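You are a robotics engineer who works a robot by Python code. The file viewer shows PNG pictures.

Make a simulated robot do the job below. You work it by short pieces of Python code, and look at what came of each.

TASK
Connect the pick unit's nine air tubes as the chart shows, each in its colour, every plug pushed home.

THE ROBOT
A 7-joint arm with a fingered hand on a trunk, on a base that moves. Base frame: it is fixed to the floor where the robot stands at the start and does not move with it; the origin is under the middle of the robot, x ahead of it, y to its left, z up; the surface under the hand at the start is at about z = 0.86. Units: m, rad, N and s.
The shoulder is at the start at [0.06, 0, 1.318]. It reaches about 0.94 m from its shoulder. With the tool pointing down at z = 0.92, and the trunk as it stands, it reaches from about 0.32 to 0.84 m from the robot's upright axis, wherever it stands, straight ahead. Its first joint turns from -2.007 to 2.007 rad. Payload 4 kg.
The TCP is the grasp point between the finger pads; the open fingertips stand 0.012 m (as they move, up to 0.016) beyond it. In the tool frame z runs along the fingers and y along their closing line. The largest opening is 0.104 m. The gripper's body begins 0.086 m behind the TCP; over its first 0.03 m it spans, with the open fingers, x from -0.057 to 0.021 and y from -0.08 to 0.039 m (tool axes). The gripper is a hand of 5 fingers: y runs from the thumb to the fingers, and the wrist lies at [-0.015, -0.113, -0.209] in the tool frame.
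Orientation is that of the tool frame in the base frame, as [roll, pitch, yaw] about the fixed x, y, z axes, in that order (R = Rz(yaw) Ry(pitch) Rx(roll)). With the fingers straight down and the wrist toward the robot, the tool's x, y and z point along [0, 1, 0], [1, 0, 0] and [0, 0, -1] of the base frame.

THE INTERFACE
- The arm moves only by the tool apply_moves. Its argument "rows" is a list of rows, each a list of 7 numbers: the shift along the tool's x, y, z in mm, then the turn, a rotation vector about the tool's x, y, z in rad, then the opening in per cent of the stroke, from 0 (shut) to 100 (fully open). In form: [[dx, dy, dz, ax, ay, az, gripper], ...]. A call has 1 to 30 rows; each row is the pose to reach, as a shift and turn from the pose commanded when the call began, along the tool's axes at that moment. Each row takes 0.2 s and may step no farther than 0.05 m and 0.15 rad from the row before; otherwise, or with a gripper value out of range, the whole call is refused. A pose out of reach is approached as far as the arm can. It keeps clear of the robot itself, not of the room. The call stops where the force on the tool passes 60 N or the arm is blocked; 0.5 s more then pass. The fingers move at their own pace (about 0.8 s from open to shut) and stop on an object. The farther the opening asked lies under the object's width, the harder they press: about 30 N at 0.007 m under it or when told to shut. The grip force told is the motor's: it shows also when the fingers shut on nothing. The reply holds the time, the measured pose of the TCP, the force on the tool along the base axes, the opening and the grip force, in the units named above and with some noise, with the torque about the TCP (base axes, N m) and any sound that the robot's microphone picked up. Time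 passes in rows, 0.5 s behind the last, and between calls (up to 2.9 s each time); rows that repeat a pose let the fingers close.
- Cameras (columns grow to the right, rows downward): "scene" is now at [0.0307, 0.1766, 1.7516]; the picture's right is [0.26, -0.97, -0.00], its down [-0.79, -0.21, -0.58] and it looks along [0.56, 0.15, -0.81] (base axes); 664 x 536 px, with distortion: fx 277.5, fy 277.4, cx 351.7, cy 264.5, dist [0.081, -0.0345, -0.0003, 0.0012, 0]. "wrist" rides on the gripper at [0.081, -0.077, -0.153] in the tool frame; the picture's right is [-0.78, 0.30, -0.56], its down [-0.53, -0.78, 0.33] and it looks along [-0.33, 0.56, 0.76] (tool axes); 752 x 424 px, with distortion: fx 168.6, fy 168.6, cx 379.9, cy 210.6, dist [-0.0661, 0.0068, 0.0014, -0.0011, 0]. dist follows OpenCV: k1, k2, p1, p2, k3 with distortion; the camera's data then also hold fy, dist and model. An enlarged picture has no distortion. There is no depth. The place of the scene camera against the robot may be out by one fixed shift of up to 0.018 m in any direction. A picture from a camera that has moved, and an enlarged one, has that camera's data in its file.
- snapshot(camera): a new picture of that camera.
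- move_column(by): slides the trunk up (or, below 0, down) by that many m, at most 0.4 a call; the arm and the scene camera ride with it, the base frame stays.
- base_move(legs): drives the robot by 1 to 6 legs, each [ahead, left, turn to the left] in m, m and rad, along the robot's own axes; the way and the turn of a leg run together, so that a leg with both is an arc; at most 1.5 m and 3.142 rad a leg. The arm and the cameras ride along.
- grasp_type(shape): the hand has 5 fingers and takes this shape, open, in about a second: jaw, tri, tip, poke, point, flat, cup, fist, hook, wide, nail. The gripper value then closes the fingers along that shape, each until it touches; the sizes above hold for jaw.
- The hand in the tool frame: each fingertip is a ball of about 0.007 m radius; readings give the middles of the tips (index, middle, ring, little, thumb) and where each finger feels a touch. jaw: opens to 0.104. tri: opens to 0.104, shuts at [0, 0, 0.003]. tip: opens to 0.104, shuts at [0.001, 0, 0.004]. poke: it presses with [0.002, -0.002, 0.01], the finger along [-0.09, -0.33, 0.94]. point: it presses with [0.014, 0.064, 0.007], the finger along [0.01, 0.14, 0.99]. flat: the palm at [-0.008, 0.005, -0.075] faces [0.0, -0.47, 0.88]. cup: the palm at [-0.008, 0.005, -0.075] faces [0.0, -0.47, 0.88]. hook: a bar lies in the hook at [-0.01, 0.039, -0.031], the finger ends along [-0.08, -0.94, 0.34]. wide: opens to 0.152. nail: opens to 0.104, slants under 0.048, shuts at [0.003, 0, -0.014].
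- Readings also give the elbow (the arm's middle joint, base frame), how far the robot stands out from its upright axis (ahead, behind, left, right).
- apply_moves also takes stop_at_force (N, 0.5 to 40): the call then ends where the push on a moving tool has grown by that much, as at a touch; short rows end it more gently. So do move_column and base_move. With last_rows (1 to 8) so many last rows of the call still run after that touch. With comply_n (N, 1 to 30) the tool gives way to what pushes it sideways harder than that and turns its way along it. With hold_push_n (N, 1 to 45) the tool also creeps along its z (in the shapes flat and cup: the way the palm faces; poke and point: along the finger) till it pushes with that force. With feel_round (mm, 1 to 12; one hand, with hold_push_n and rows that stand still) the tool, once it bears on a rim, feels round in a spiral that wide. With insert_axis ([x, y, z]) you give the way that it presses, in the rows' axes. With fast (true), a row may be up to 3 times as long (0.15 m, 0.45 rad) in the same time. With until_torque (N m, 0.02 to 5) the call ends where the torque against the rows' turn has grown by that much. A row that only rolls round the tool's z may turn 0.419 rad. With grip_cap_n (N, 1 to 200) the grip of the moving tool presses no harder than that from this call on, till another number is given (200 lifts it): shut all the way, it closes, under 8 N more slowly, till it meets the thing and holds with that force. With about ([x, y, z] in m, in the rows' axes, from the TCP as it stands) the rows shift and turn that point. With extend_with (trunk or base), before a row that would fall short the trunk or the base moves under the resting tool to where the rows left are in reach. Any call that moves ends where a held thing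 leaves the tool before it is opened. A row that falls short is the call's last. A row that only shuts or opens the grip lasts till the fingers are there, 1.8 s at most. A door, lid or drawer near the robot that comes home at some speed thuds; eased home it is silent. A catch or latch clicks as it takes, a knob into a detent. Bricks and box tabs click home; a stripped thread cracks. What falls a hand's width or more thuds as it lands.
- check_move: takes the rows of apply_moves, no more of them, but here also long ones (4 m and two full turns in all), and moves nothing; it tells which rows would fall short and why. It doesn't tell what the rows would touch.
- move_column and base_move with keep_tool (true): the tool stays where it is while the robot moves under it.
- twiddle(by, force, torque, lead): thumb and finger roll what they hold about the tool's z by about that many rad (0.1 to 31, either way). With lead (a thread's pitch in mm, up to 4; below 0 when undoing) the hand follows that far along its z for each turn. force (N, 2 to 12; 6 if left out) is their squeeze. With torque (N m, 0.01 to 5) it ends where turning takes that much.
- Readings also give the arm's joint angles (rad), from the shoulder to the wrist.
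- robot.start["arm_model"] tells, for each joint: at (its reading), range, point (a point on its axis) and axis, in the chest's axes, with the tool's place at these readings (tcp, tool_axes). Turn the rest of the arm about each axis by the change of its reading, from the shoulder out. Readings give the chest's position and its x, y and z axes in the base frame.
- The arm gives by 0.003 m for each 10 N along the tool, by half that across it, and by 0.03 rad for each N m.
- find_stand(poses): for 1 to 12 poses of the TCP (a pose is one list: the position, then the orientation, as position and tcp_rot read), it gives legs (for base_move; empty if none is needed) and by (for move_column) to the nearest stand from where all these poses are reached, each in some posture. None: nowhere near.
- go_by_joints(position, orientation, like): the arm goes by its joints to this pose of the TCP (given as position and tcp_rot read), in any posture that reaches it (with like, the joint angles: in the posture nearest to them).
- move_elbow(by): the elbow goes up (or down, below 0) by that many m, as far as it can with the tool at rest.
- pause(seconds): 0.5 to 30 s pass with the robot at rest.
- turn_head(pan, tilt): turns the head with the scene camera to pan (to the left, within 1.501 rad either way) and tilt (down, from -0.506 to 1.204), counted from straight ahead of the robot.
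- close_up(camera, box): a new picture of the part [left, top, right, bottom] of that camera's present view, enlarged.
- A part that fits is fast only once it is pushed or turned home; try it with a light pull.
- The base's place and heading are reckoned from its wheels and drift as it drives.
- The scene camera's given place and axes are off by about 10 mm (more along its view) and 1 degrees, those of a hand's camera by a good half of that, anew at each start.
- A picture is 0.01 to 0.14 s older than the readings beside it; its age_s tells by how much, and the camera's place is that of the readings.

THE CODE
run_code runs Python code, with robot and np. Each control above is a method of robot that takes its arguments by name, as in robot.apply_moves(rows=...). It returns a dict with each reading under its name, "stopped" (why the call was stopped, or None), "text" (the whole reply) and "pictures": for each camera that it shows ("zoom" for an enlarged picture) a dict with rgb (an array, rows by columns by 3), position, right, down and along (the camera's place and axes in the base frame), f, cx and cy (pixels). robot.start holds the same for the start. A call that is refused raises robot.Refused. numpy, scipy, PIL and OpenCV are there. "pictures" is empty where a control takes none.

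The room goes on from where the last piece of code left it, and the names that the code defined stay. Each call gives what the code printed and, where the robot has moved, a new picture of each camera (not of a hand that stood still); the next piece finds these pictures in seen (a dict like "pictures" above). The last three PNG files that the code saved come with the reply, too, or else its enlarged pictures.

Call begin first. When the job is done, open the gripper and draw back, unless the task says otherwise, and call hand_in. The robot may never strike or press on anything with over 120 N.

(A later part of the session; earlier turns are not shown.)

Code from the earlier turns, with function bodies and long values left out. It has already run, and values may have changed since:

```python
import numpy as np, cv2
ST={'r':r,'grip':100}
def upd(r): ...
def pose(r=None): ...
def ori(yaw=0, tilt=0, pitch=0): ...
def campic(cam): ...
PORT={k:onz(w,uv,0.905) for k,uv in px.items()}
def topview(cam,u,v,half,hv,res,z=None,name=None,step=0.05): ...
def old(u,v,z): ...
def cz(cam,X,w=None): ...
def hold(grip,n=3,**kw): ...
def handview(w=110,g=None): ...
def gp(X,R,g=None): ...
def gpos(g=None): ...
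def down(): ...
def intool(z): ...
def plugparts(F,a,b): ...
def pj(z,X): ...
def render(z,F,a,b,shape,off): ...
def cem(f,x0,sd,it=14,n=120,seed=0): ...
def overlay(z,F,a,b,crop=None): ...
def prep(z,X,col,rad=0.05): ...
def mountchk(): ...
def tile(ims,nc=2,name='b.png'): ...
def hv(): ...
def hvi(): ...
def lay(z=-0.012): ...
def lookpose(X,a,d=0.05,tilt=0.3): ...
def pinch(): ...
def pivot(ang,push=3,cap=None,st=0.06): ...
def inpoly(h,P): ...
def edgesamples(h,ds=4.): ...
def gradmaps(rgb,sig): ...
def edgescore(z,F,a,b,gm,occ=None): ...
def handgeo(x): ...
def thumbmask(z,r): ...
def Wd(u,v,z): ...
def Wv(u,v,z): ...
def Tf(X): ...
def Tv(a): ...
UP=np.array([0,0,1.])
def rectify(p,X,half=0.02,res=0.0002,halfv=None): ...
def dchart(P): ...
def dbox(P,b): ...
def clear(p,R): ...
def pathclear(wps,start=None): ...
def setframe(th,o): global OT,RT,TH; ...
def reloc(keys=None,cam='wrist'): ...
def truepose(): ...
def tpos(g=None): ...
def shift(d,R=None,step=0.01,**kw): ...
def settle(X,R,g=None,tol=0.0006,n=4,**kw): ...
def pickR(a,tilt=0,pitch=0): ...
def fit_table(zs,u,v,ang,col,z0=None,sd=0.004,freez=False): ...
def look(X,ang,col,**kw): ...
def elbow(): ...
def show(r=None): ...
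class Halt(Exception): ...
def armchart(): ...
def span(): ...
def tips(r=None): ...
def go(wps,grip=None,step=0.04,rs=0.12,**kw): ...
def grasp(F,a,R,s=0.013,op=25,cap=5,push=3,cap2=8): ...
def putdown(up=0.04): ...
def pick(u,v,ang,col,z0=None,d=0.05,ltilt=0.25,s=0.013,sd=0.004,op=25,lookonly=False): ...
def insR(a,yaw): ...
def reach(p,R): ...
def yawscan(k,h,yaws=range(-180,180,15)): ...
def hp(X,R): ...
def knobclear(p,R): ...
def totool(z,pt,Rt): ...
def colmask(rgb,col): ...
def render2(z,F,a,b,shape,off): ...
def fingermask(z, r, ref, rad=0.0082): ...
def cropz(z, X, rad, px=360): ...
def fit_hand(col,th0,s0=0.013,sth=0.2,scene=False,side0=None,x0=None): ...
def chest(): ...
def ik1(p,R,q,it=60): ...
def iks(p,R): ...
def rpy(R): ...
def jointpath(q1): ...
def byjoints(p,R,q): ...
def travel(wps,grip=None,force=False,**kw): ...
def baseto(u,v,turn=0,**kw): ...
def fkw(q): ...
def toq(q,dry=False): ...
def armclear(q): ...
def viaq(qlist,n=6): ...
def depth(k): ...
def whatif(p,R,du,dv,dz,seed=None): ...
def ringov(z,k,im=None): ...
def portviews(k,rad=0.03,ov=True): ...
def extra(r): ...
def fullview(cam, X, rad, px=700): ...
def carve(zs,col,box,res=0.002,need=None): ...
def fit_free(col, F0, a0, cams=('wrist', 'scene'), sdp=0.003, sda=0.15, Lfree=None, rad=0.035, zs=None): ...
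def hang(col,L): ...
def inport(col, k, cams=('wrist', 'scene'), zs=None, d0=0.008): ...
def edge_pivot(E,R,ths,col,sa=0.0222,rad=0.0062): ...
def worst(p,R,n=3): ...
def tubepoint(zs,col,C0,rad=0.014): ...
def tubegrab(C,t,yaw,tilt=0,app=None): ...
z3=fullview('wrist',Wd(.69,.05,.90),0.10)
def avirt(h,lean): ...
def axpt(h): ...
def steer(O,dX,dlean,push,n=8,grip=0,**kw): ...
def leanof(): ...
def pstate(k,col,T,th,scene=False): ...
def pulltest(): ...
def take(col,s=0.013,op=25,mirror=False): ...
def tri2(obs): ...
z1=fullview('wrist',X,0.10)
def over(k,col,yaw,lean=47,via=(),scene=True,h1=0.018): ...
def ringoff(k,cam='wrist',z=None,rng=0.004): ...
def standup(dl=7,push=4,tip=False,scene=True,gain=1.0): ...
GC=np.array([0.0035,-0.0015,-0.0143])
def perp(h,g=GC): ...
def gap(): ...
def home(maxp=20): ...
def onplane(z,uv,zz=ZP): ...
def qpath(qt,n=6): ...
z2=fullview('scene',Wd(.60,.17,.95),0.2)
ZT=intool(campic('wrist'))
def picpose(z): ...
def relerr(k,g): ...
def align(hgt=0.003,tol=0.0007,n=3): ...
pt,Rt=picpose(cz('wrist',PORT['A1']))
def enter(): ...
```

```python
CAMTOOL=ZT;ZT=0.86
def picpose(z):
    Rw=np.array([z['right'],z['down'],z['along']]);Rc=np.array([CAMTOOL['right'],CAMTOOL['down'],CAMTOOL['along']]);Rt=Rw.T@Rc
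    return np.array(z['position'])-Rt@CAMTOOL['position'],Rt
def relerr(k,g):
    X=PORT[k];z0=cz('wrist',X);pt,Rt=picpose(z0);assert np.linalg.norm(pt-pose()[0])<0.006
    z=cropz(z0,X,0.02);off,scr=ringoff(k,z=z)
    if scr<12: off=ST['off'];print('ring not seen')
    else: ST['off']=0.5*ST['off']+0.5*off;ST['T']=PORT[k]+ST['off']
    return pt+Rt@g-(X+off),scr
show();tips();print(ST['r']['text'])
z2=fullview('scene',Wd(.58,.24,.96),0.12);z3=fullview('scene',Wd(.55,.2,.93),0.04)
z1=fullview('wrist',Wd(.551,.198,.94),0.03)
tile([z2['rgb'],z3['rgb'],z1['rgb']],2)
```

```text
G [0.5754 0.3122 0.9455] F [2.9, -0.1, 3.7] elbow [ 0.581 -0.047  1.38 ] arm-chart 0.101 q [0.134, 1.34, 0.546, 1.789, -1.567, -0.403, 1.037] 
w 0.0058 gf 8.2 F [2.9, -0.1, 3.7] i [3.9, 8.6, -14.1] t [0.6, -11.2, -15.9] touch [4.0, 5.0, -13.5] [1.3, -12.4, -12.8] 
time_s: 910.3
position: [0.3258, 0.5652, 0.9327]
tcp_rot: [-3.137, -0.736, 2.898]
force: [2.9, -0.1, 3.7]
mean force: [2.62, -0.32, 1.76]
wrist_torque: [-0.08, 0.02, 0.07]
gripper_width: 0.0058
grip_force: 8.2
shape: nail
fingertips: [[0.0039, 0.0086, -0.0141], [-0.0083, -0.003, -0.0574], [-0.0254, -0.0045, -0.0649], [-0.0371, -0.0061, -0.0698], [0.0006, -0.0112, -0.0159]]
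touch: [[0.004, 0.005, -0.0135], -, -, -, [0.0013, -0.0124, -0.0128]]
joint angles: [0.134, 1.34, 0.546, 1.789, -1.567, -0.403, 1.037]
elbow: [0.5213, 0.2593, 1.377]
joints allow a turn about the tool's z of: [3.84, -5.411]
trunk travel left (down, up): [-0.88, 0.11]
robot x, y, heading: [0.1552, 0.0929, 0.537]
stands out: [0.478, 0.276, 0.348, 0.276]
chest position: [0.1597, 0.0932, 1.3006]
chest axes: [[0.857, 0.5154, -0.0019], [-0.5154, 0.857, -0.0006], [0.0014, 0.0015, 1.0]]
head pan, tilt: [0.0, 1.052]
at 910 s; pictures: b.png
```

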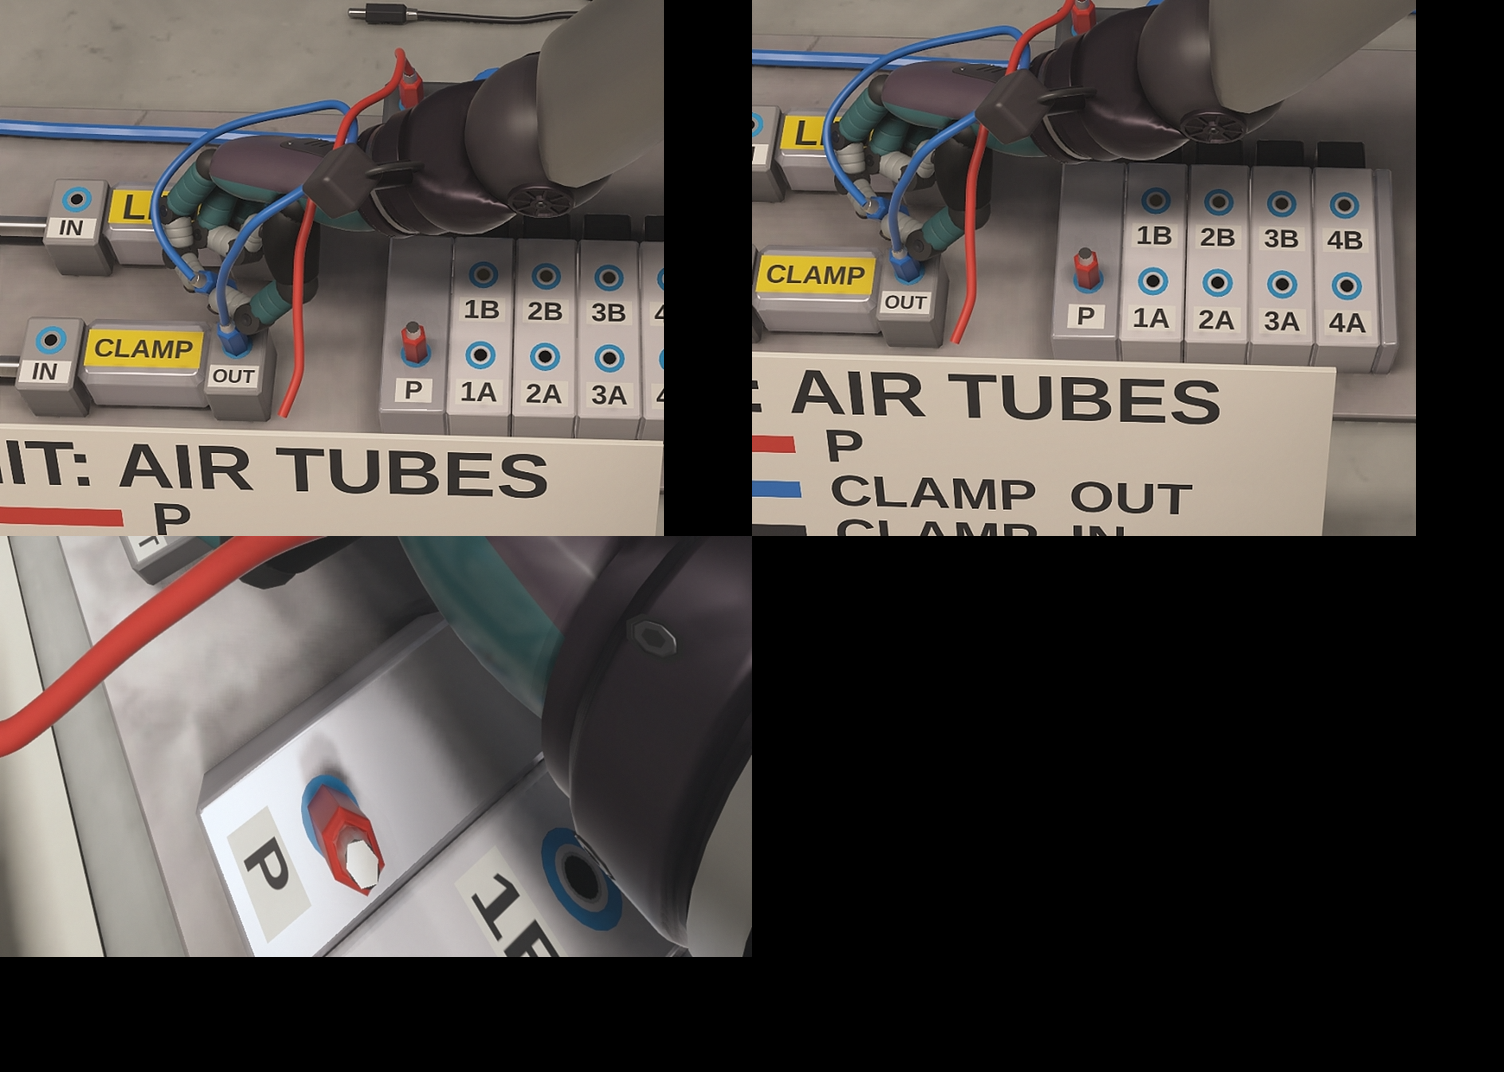

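```python
def gmove(ds,f=5,step=0.01):
    # guarded relative moves (table axes); raises on contact
    for d in ds:
        r=shift(Wv(*d),step=step,stop_at_force=f)
        if r['stopped']: show();raise Halt('guard: '+r['stopped'][:80])
    return r
r=shift(Wv(0.002,0,0.004),step=0.002);print(Tv(r['force']));tips()
gmove([(0.004,0,0.024)]);show();span()
gmove([(0,-0.07,0.0)]);show()
z2=fullview('scene',Wd(.58,.24,.96),0.12)
tile([z2['rgb'],hvi()],2)
```

```text
[ 0.4973  0.0516 -0.4   ]
w 0.0057 gf 8.1 F [0.4, 0.3, -0.4] i [3.9, 8.6, -14.1] t [2.4, -13.0, -14.6] touch [3.7, 4.6, -14.1] [1.1, -7.0, -14.6] 
G [0.5796 0.3113 0.9711] F [-0.2, -0.6, -0.4] elbow [ 0.574 -0.045  1.407] arm-chart 0.106 q [0.131, 1.262, 0.55, 1.82, -1.6, -0.41, 1.121] 
G [0.5797 0.2414 0.9725] F [0.6, 0.2, -0.8] elbow [ 0.56  -0.079  1.425] arm-chart 0.105 q [0.237, 1.208, 0.445, 1.881, -1.745, -0.531, 1.173]
at 917 s; pictures: scene, wrist, b.png
```

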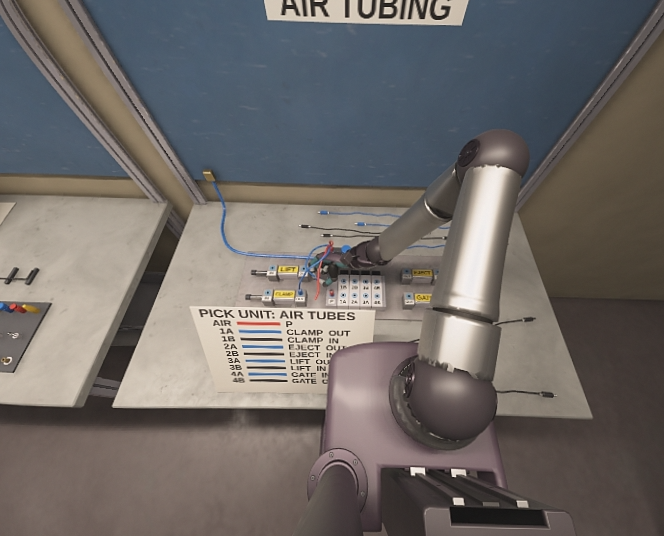

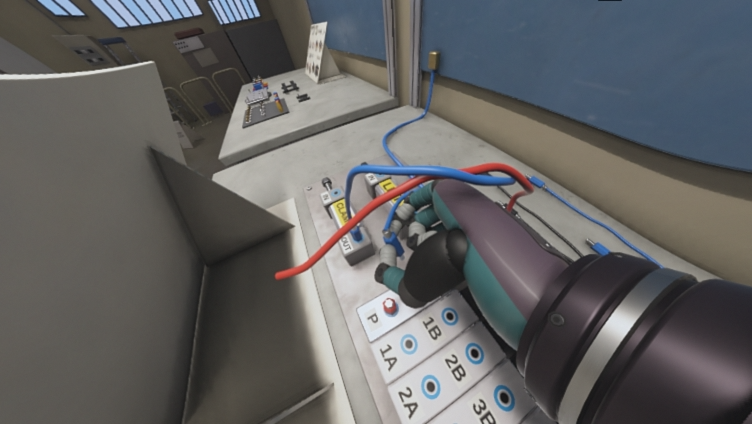

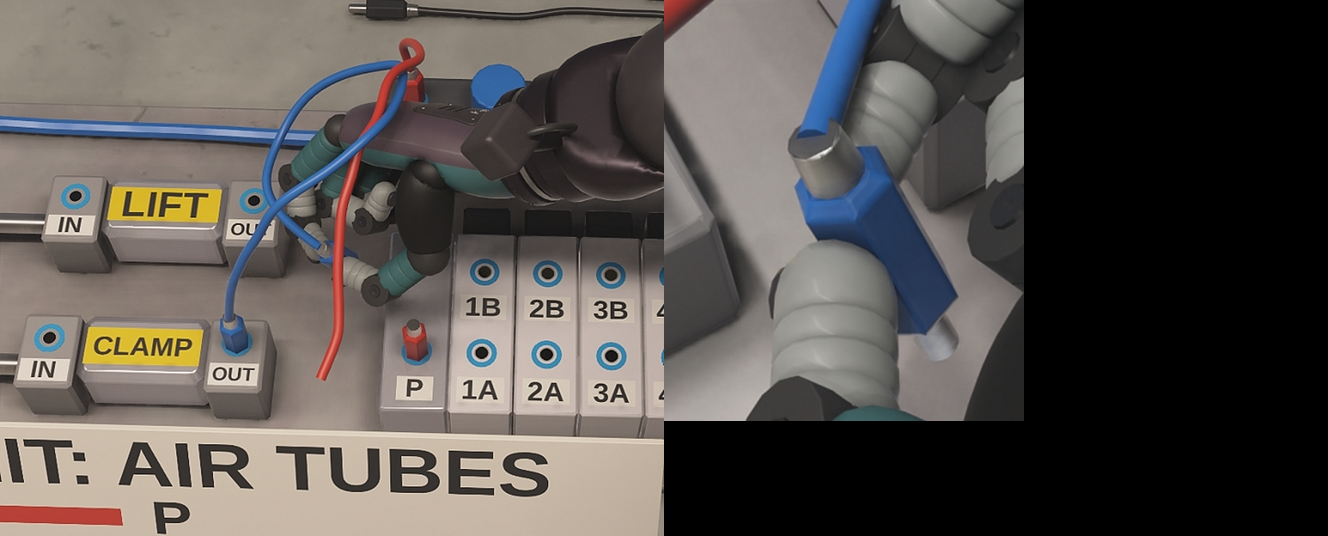

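```python
gmove([(0,-0.06,0.002),(-0.025,-0.05,0)]);show();span()
h=fit_hand('blue',np.radians(64),s0=0.014,scene=True);ST['h']=h
z2=fullview('scene',Wd(.58,.2,.96),0.12)
tile([z2['rgb']]+h['ims'],3)
```

```text
G [0.5568 0.1316 0.9742] F [0.4, 0.2, -0.5] elbow [ 0.535 -0.13   1.446] arm-chart 0.127 q [0.412, 1.143, 0.281, 1.962, -1.932, -0.707, 1.155] 
hand fit: s 17.6 theta 66.6 side -7.9 roll 9.4 off [-1.1  1.2 -2.2] tip [-24.7  -5.   -4.5] score 633 spread 0.3mm [ 1.1 -0.8]
at 923 s; pictures: scene, wrist, b.png
```

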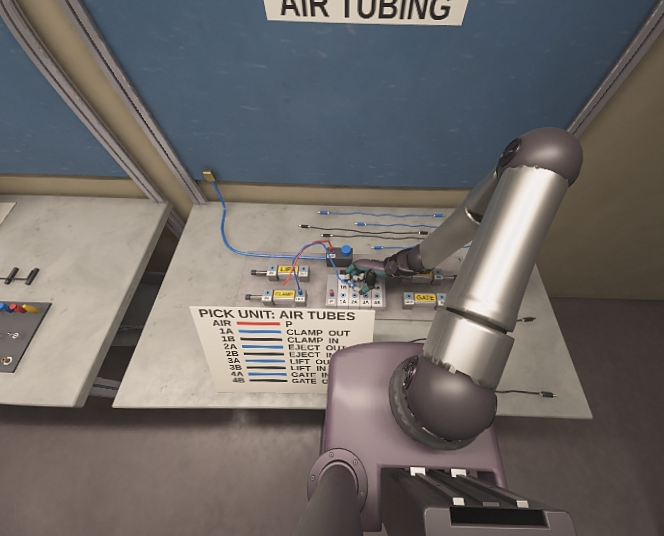

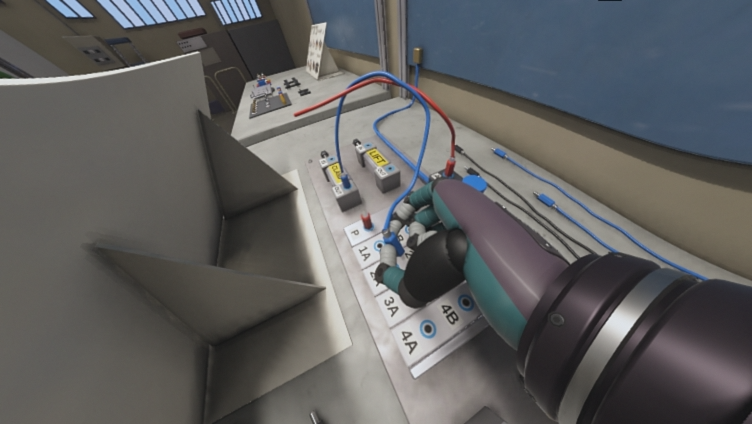

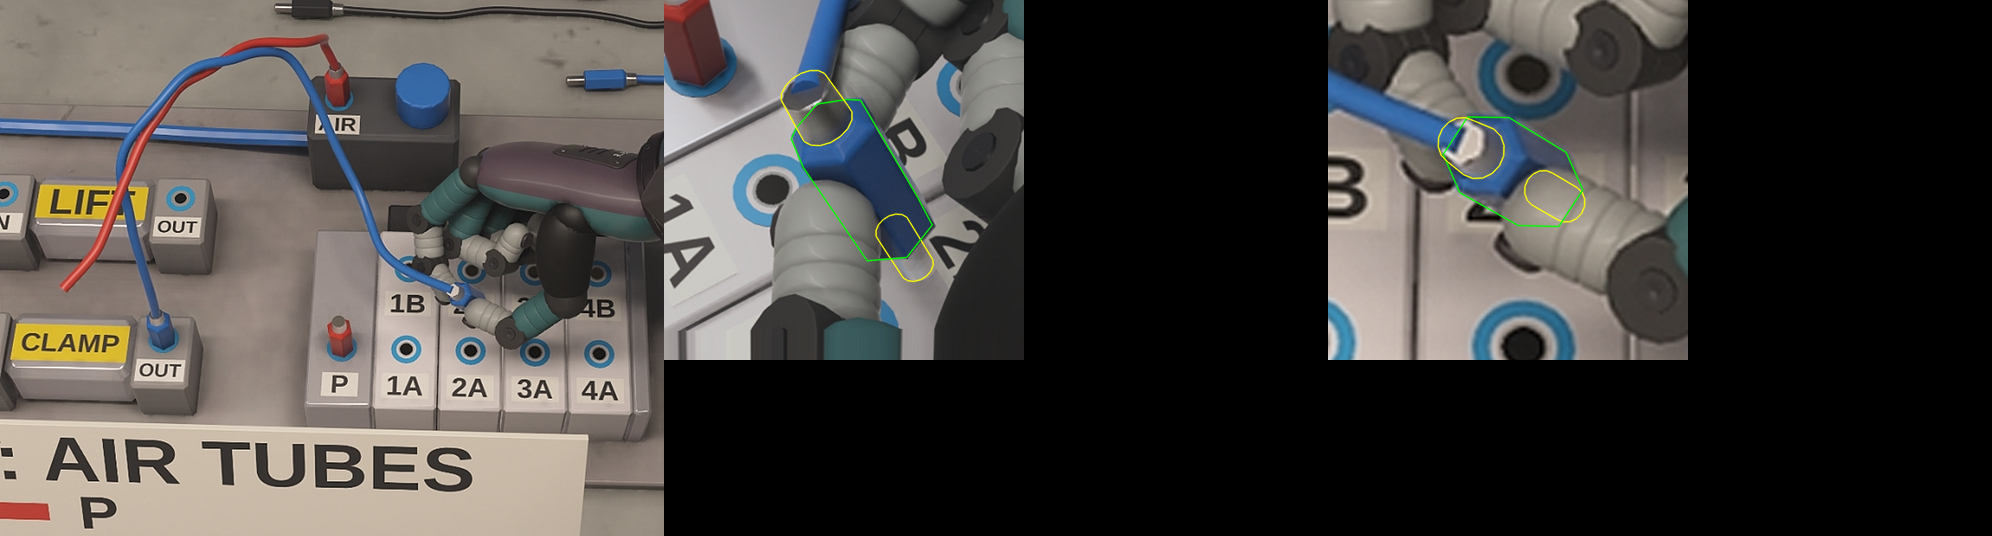

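```python
def align(hgt=0.003,tol=0.0007,n=3):
    k=ST['k'];h=ST['h']
    for i in range(n+1):
        e,scr=relerr(k,h['tip']);print('tip-ring',(Tv(e)*1000).round(1))
        d=np.array([0,0,hgt])-e
        if np.linalg.norm(d)>0.007: raise Halt('align step too large')
        if (np.linalg.norm(d[:2])<tol and abs(d[2])<0.0015) or i==n: break
        shift(d,step=0.002,stop_at_force=4)
    return e
def over(k,col,yaw,lean=47,via=(),scene=True,h1=0.010,guard=5):
    h=ST['h'];R=insR(avirt(h,min(h['th'],np.radians(lean))),np.radians(yaw))
    travel([hp(X,R if Rv is None else Rv) for X,Rv in via]+[hp(PORT[k]+[0,0,h1],R)],step=0.01,stop_at_force=guard)
    if not span(): raise Halt('lost')
    h=fit_hand(col,h['th'],s0=h['s'],scene=scene);ST['h']=h
    R=insR(avirt(h,min(h['th'],np.radians(lean))),np.radians(yaw))
    off,scr=ringoff(k)
    if scr<12: off=ST.get('off',np.zeros(3))
    settle(PORT[k]+off+[0,0,0.005],R,g=h['tip'],stop_at_force=3,n=2)
    h=fit_hand(col,h['th'],s0=h['s'],scene=scene);ST['h']=h
    ST.update(off=off,T=PORT[k]+off,Rins=R,k=k,col=col,yaw=yaw);e,_=relerr(k,h['tip']);print('tip-ring',(Tv(e)*1000).round(1));show();print(clear(*pose()))
    tile((h['ims'] if scene else [h['im']])+portviews(k),4)
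over('A1','blue',45,lean=48,via=[(Wd(.551,.135,.932),None)])
```

```text
hand fit: s 17.2 theta 67.3 side -7.4 roll 12.2 off [-1.2  0.8 -2.6] tip [-24.6  -5.1  -5.5] score 691 spread 0.8mm [-0.   0.4]
ring A1 wrist off mm 0.5 -1.0 score 31.5
hand fit: s 16.4 theta 67.3 side -7.1 roll 12.1 off [-1.3  0.3 -3.1] tip [-24.1  -5.3  -6.2] score 672 spread 0.4mm [-0.   0.2]
ring A1 wrist off mm 0.0 -0.6 score 28.3
tip-ring [0.7 0.7 6. ]
G [0.5453 0.1702 0.9479] F [0.6, -1.2, -0.2] elbow [ 0.55  -0.149  1.38 ] arm-chart 0.115 q [0.445, 1.339, 0.347, 1.892, -1.895, -0.757, 1.023] 
{'chart': 0.048, 'wall': 0.336, 'table': 0.069, 'unit': 0.013, 'plugs': 0.002}
at 927 s; pictures: scene, wrist, b.png
```

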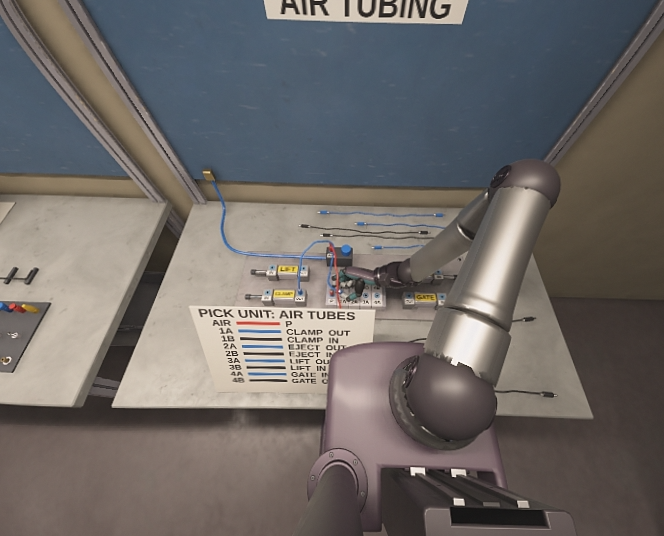

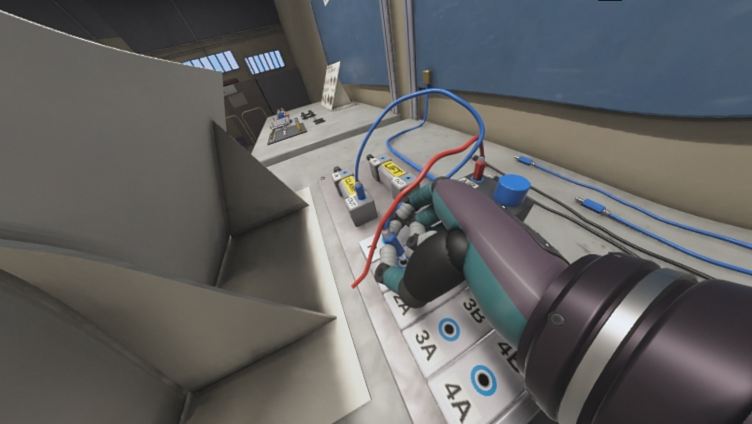

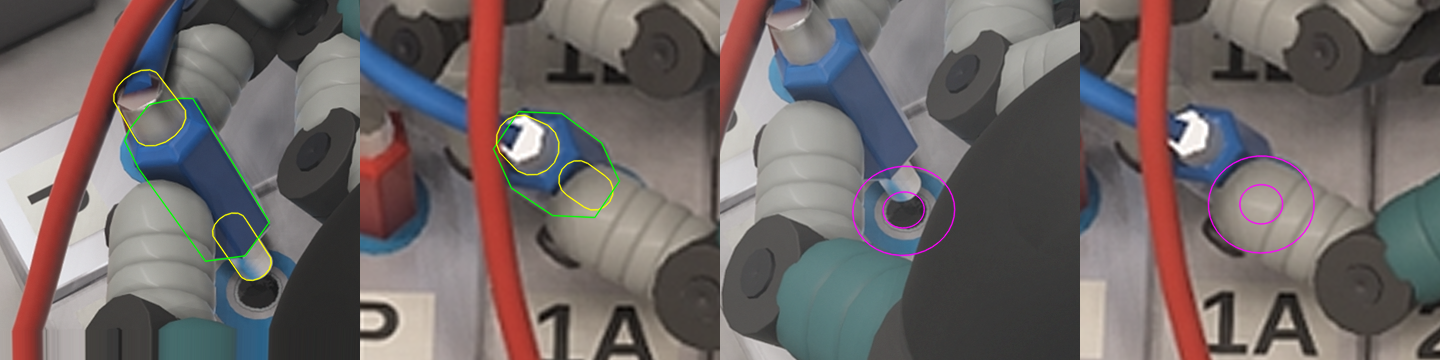

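```python
d=enter()
ims=portviews('A1',ov=False)
if d[2]<-0.8 and np.hypot(d[0],d[1])<2:
    h=standup();ims+=h['ims'];print(np.round(perp(h),4))
tile(ims,4)
```

```text
ring A1 wrist off mm 0.0 -0.6 score 28.9
tip-ring [0.7 0.7 6. ]
ring A1 wrist off mm 0.1 -1.8 score 32.7
tip-ring [-1.1 -0.4  3.7]
ring A1 wrist off mm 0.6 -2.2 score 30.5
tip-ring [0.1 0.2 2.1]

ring A1 wrist off mm 0.3 -0.4 score 32.8
tip-ring [ 0.2  0.4 -1.5] by arm -0.6 [-0.5 -1.   2.6]
steer [ 6.4 -7.7  0. ]
None []
hand fit: s 13.5 theta 47.1 side -7.2 roll 1.7 off [-1.8  0.  -2. ] tip [-16.6  -4.    0.1] score 182 spread 0.7mm [-0.6  0.2]
 lean 41.1 plug axis [ 0.072 -0.074 -0.995] incl 5.9 tip-T [ 4.  -1.8 -1.9] O-T [ 2.2  0.1 23.4] F [-2.7  1.5  4.5] unit 0.011
[-0.0031  0.0126  0.0006]
at 934 s; pictures: scene, wrist, b.png
```

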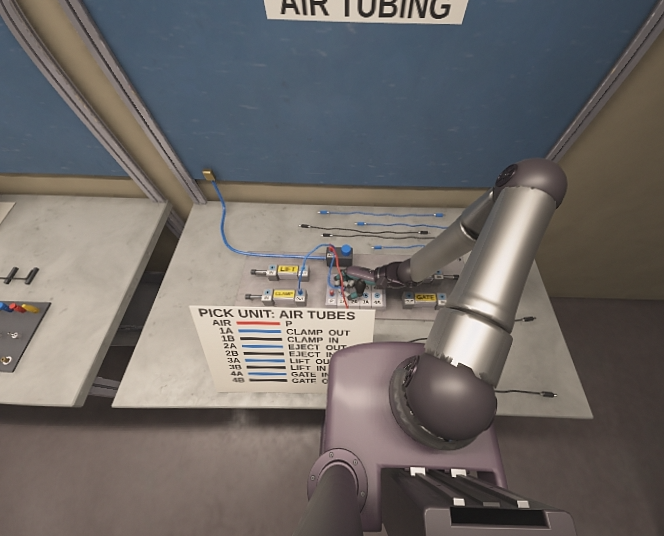

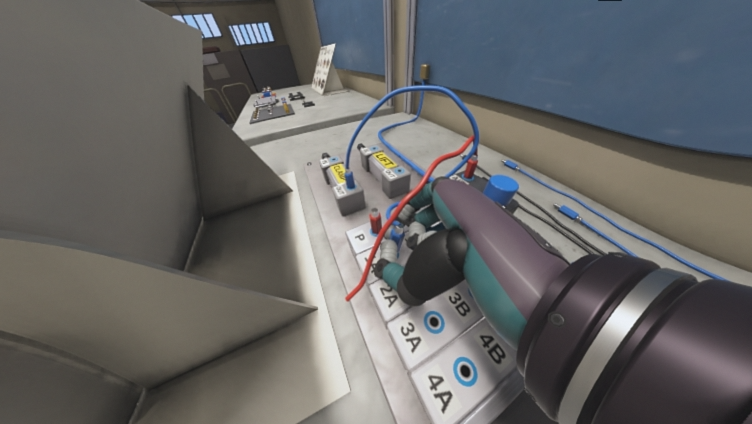

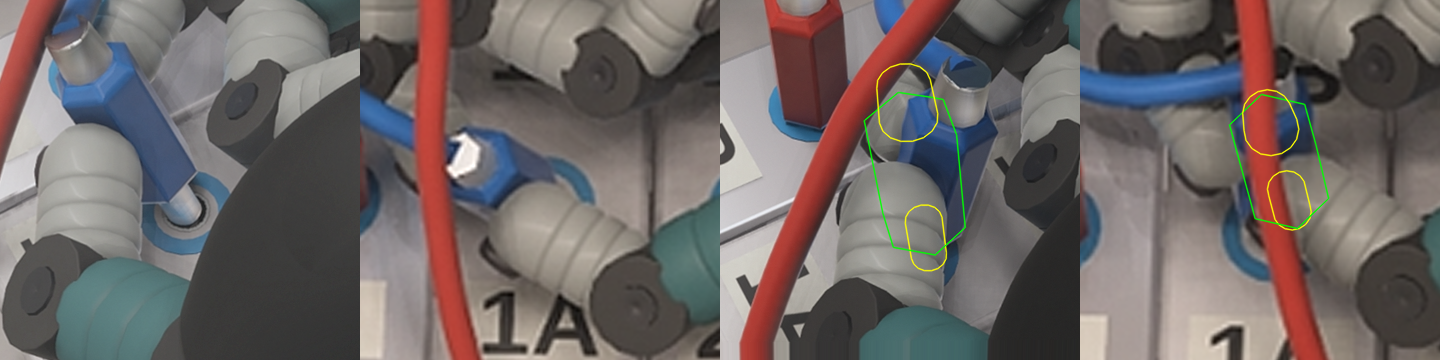

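```python
tips();print(gap())
def inport2(col,k,d0=0.005,lean0=(0,0)):
    pt,Rt=truepose();a=-UP-Wv(lean0[0],lean0[1],0);a/=np.linalg.norm(a)
    f=fit_free(col,PORT[k]+(d0-0.012)*a,a,sdp=0.0015,sda=0.1);print('tip-port',(Tv(f['tipw']-PORT[k])*1000).round(1),'top leans',np.degrees(-Tv(f['aw'])[:2]).round(1),'perp',np.round(perp(f),4));return f
f=inport2('blue','A1',0.004,(0.15,-0.1))
tile(f['ims']+portviews('A1',ov=False),4)
```

```text
w 0.0042 gf 8.2 F [-3.1, -0.1, 4.5] i [3.7, 7.6, -13.3] t [3.8, -9.3, -17.0] touch [0.7, 3.6, -11.5] [2.0, -2.5, -15.0] 
17.300578025025636
free fit: tip [0.5521 0.1615 0.9121] axis [-0.22 -0.   -0.98] Lfree 14.3 score 420 spread 0.4
tip-port [ 1.1 -0.2 -3.5] top leans [12.3  0.3] perp [-0.0055  0.0126  0.0035]
at 934 s; pictures: b.png
```

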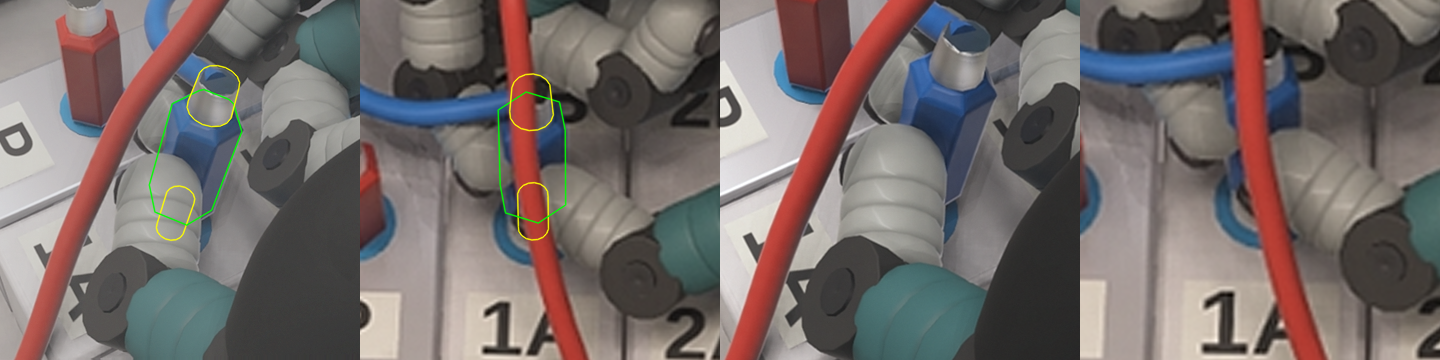

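```python
p,R=pose();d=R.T@Wv(0.002,-0.001,0.001)*1000
r=upd(robot.apply_moves(rows=[[*(d*0.5),0,0,0,12],[*d,0,0,0,18],[*d,0,0,0,18]]));ST['grip']=18;tips()
f=inport2('blue','A1',0.004,(0.1,0.0))
tile(f['ims']+portviews('A1',ov=False),4)
```

```text
w 0.0195 gf 0.0 F [0.2, 0.0, 0.1] i [2.9, 17.1, -13.3] t [1.7, -17.4, -14.9] touch None None 
free fit: tip [0.5545 0.1907 0.915 ] axis [ 0.18  0.7  -0.69] Lfree 9.0 score 164 spread 4.3
tip-port [ 3.5 29.  -0.5] top leans [-10.5 -40.3] perp [0.0066 0.0231 0.0008]
at 935 s; pictures: scene, wrist, b.png
```

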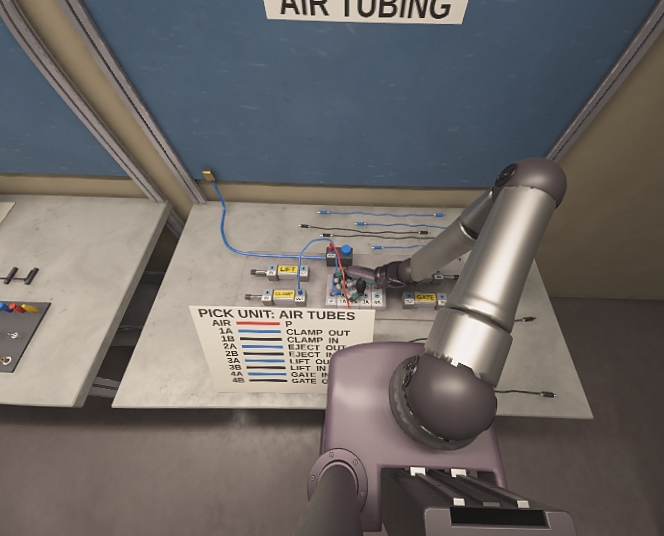

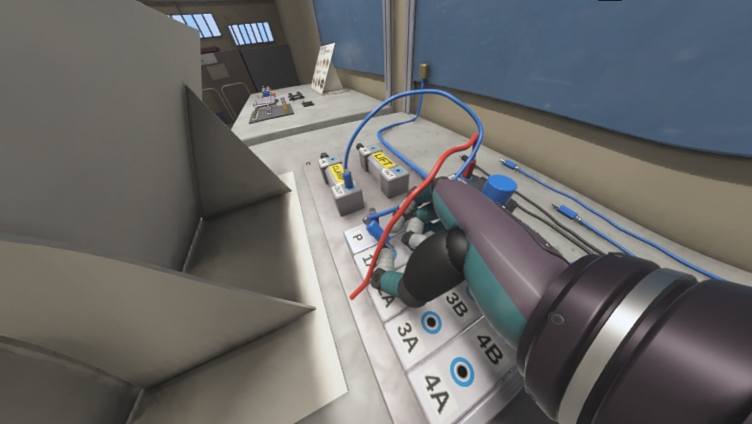

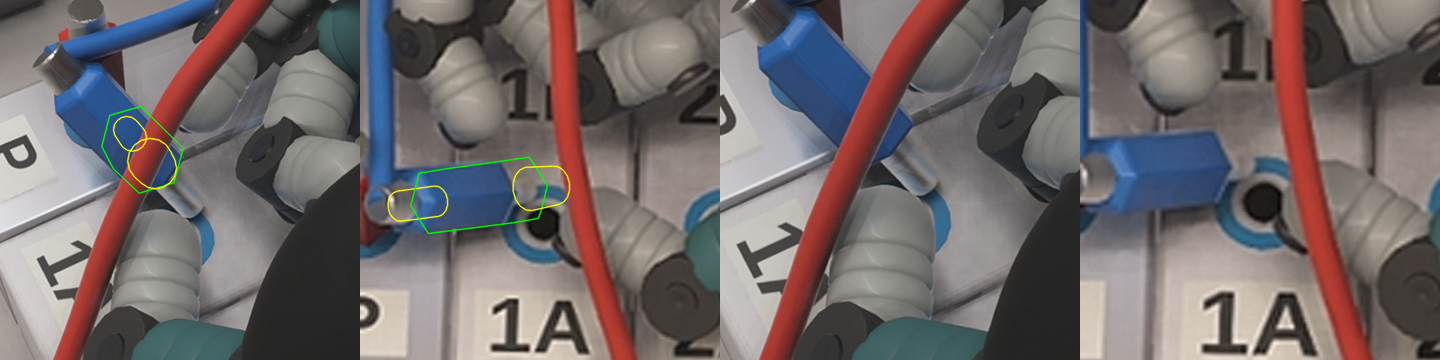

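```python
upd(robot.pause(seconds=1))
a0=Wv(0.1,-0.7,-0.7);a0/=np.linalg.norm(a0)
f=fit_free('blue',Wd(.557,.172,.926),a0,sdp=0.003,sda=0.15)
print(Tf(f['Fw']),Tv(f['aw']))
z2=fullview('scene',Wd(.58,.2,.96),0.12)
tile(f['ims']+[z2['rgb']],3)
```

```text
free fit: tip [0.5568 0.1623 0.917 ] axis [ 0.37 -0.65 -0.66] Lfree 27.9 score 661 spread 9.4
[0.5524 0.1701 0.9249] [ 0.3707 -0.6521 -0.6614]
at 936 s; pictures: scene, wrist, b.png
```

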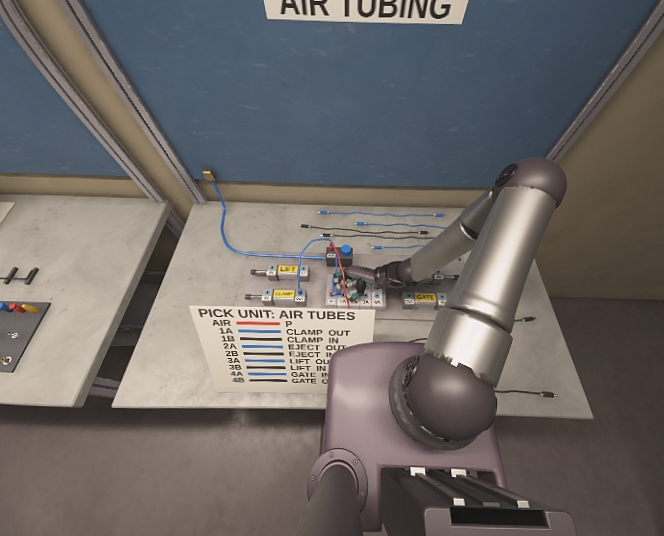

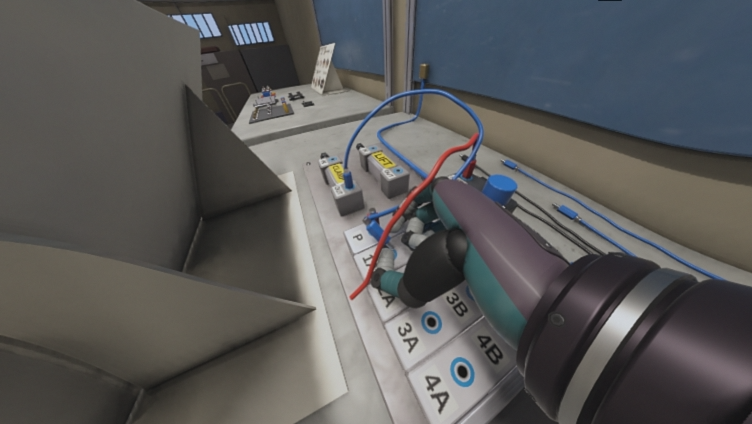

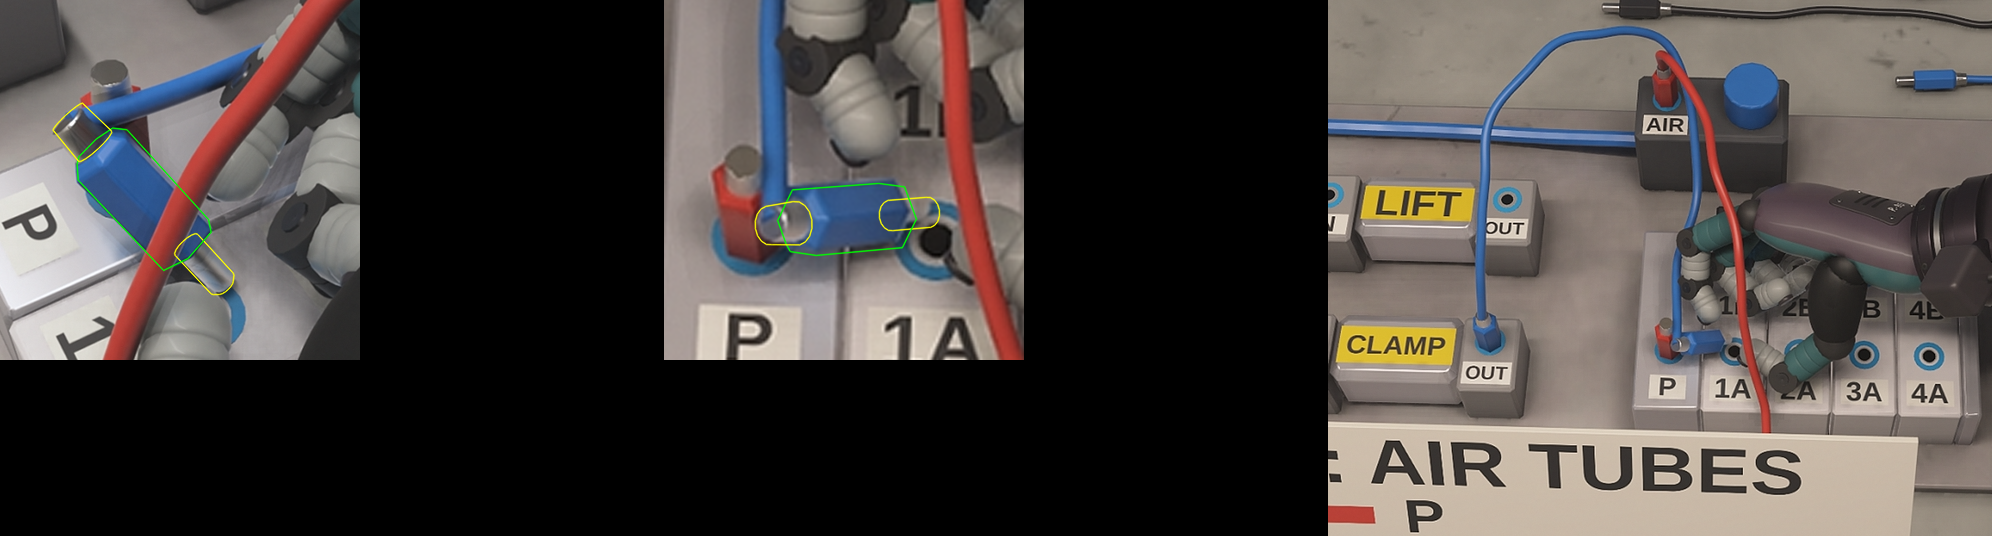

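```python
R=ori(np.radians(30),np.radians(24));X=f['Fw']-0.0125*f['aw']
tg=gp(X,R,GC);print(clear(*tg))
hold(24,2)
G=gpos()
travel([gp(G+Wv(0.001,-0.002,0.002),R),gp(X+Wv(0.002,-0.005,0.004),R,GC)],step=0.004,stop_at_force=3);show()
f=fit_free('blue',f['Fw'],f['aw'],sdp=0.002,sda=0.1);print(np.round(perp(f),4),np.degrees(np.arctan2(-f['a'][0],f['a'][2])),f['a'][1])
tile(f['ims'],3)
```

```text
{'chart': 0.004, 'wall': 0.352, 'table': 0.067, 'unit': 0.009, 'plugs': 0.002}
Traceback (most recent call last):
  File "code159", line 6, in <module>
    travel([gp(G+Wv(0.001,-0.002,0.002),R),gp(X+Wv(0.002,-0.005,0.004),R,GC)],step=0.004,stop_at_force=3);show()
    ~~~~~~^^^^^^^^^^^^^^^^^^^^^^^^^^^^^^^^^^^^^^^^^^^^^^^^^^^^^^^^^^^^^^^^^^^^^^^^^^^^^^^^^^^^^^^^^^^^^^^
Halt: path not clear {'chart': 0.004, 'wall': 0.332, 'table': 0.068, 'unit': 0.012, 'plugs': 0.007}
at 937 s; pictures: scene, wrist
```

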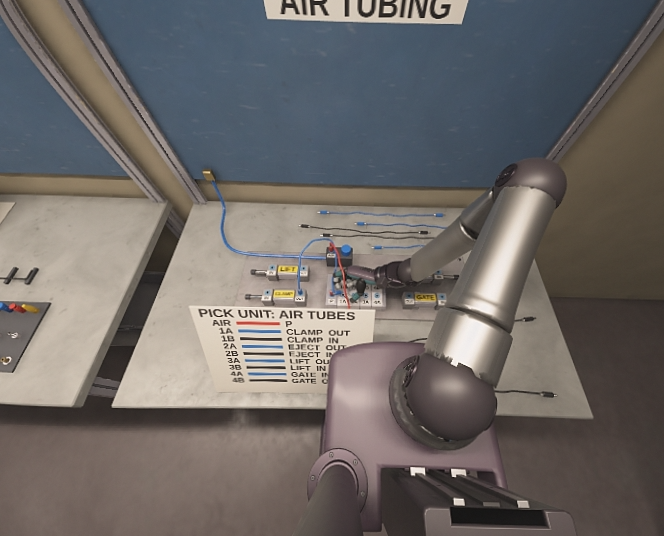

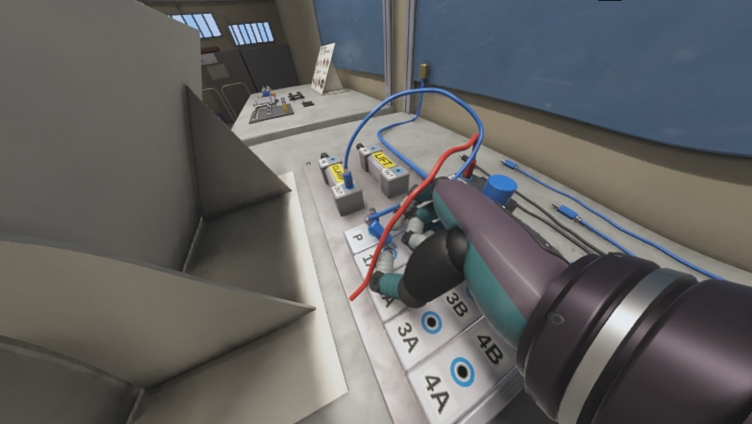

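```python
f=fit_free('blue',f['Fw'],f['aw'],sdp=0.002,sda=0.1);X=f['Fw']-0.0125*f['aw']
res=[]
for y in (25,30,35,40,45):
  for l in (10,15,20,25,30,35):
    for pch in (-15,-10,-5,0,5,10,15):
        R=ori(np.radians(y),np.radians(l),np.radians(pch));a=R.T@f['aw'];th=np.degrees(np.arctan2(-a[0],a[2]));sd=np.degrees(np.arcsin(a[1]))
        if abs(sd)>7: continue
        c=clear(*gp(X,R,GC))
        if c['chart']>0.018 and c['unit']>0.002: res.append((round(th),y,l,pch,round(sd),c['chart'],c['unit'],c['plugs']))
for r_ in sorted(res)[:14]: print(r_)
```

```text
free fit: tip [0.56   0.1631 0.9155] axis [ 0.39 -0.63 -0.67] Lfree 26.6 score 702 spread 0.9
(66, 45, 20, 10, -6, 0.028, 0.005, -0.001)
(67, 40, 20, 10, -2, 0.026, 0.005, 0.0)
(68, 30, 20, 10, 5, 0.024, 0.005, 0.003)
(68, 35, 20, 10, 2, 0.025, 0.005, 0.002)
(71, 45, 25, 10, -6, 0.039, 0.005, -0.002)
(72, 40, 25, 5, -4, 0.024, 0.007, 0.001)
(72, 40, 25, 10, -3, 0.036, 0.005, 0.0)
(73, 30, 25, 5, 3, 0.019, 0.007, 0.004)
(73, 30, 25, 10, 4, 0.031, 0.005, 0.003)
(73, 35, 25, 5, -1, 0.021, 0.007, 0.002)
(73, 35, 25, 10, 1, 0.033, 0.005, 0.002)
(75, 45, 30, 15, -6, 0.061, 0.003, -0.003)
(76, 40, 30, 15, -3, 0.058, 0.003, -0.001)
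(77, 40, 30, 0, -6, 0.023, 0.008, 0.001)
at 937 s; pictures: 2027_zoom.png, 2029_zoom.png
```

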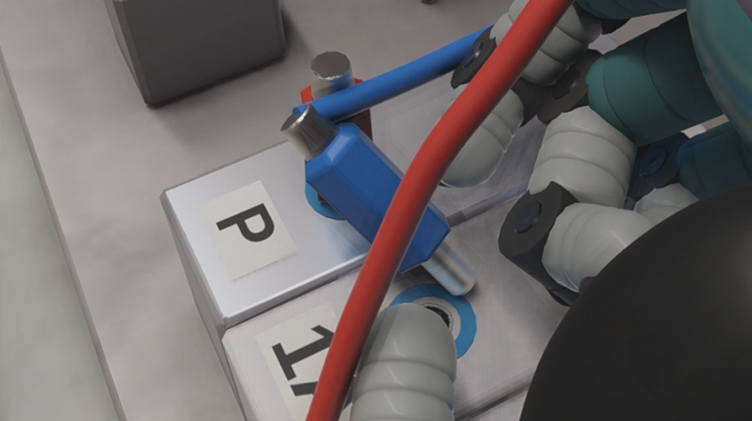

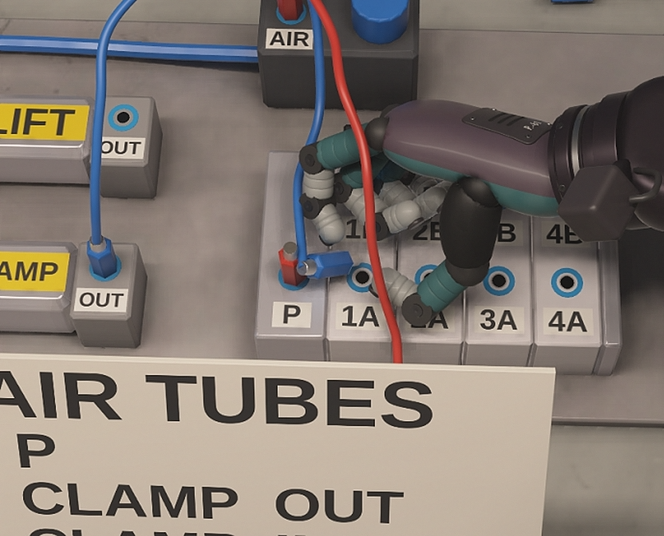

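```python
R=ori(np.radians(33),np.radians(20),np.radians(10))
G=gpos()
travel([gp(G+Wv(0.001,-0.002,0.002),R),gp(X+Wv(0.002,-0.005,0.004),R,GC)],step=0.004,stop_at_force=3);show()
f=fit_free('blue',f['Fw'],f['aw'],sdp=0.002,sda=0.1);print(np.round(perp(f),4),np.degrees(np.arctan2(-f['a'][0],f['a'][2])),f['a'][1])
tile(f['ims']+[hvi()],3)
```

```text
G [0.5537 0.1742 0.9367] F [0.3, -0.1, 0.0] elbow [0.542 0.027 1.478] arm-chart 0.042 q [-0.093, 1.038, 0.103, 2.114, -0.923, -0.513, 0.565] 
free fit: tip [0.565  0.1483 0.9142] axis [ 0.57 -0.52 -0.64] Lfree 13.3 score 272 spread 2.9
[-0.0003  0.0221 -0.0105] 71.62275953358929 0.24908887284798537
at 942 s; pictures: scene, wrist, b.png
```

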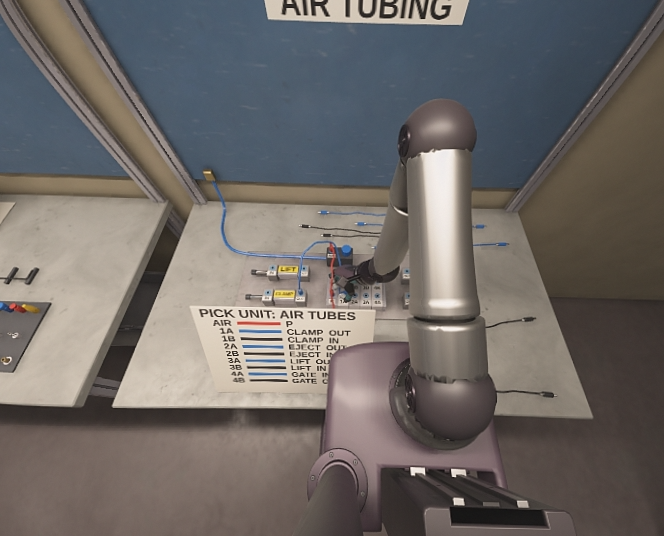

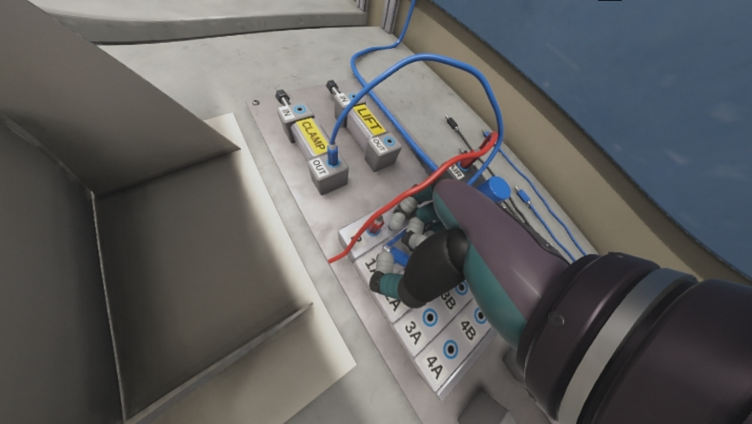

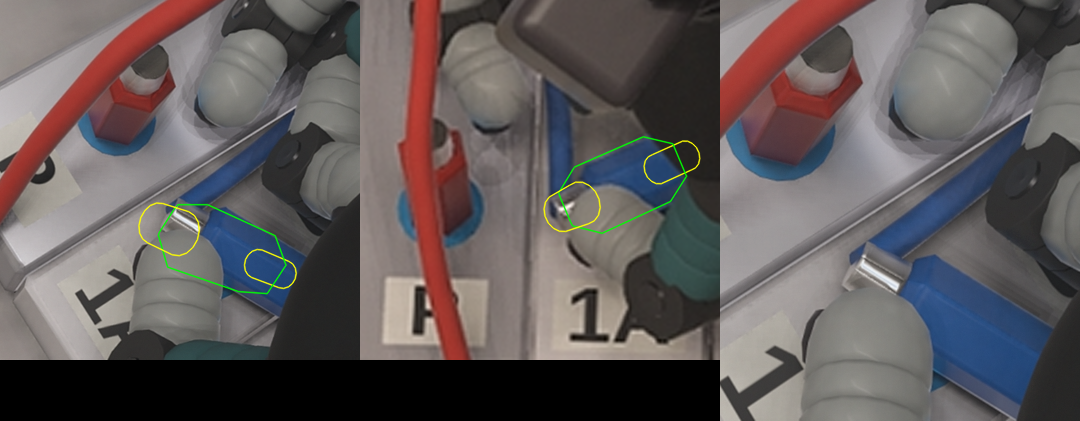

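```python
gmove([(0.002,-0.003,0.02),(0.01,-0.03,0.03)],f=4)
travel([gp(Wd(.58,.10,1.0),ori(np.radians(50),np.radians(10)))],step=0.01,stop_at_force=4);show();upd(robot.pause(seconds=1))
z2=fullview('scene',Wd(.60,.2,.95),0.12);z1=fullview('wrist',Wd(.58,.17,.93),0.07)
tile([z2['rgb'],z1['rgb']],2)
```

```text
G [0.5802 0.0998 1.0004] F [0.2, 0.3, 0.5] elbow [ 0.498 -0.04   1.536] arm-chart 0.101 q [0.148, 0.834, 0.089, 2.18, -1.34, -0.565, 0.461]
at 949 s; pictures: scene, wrist, b.png
```

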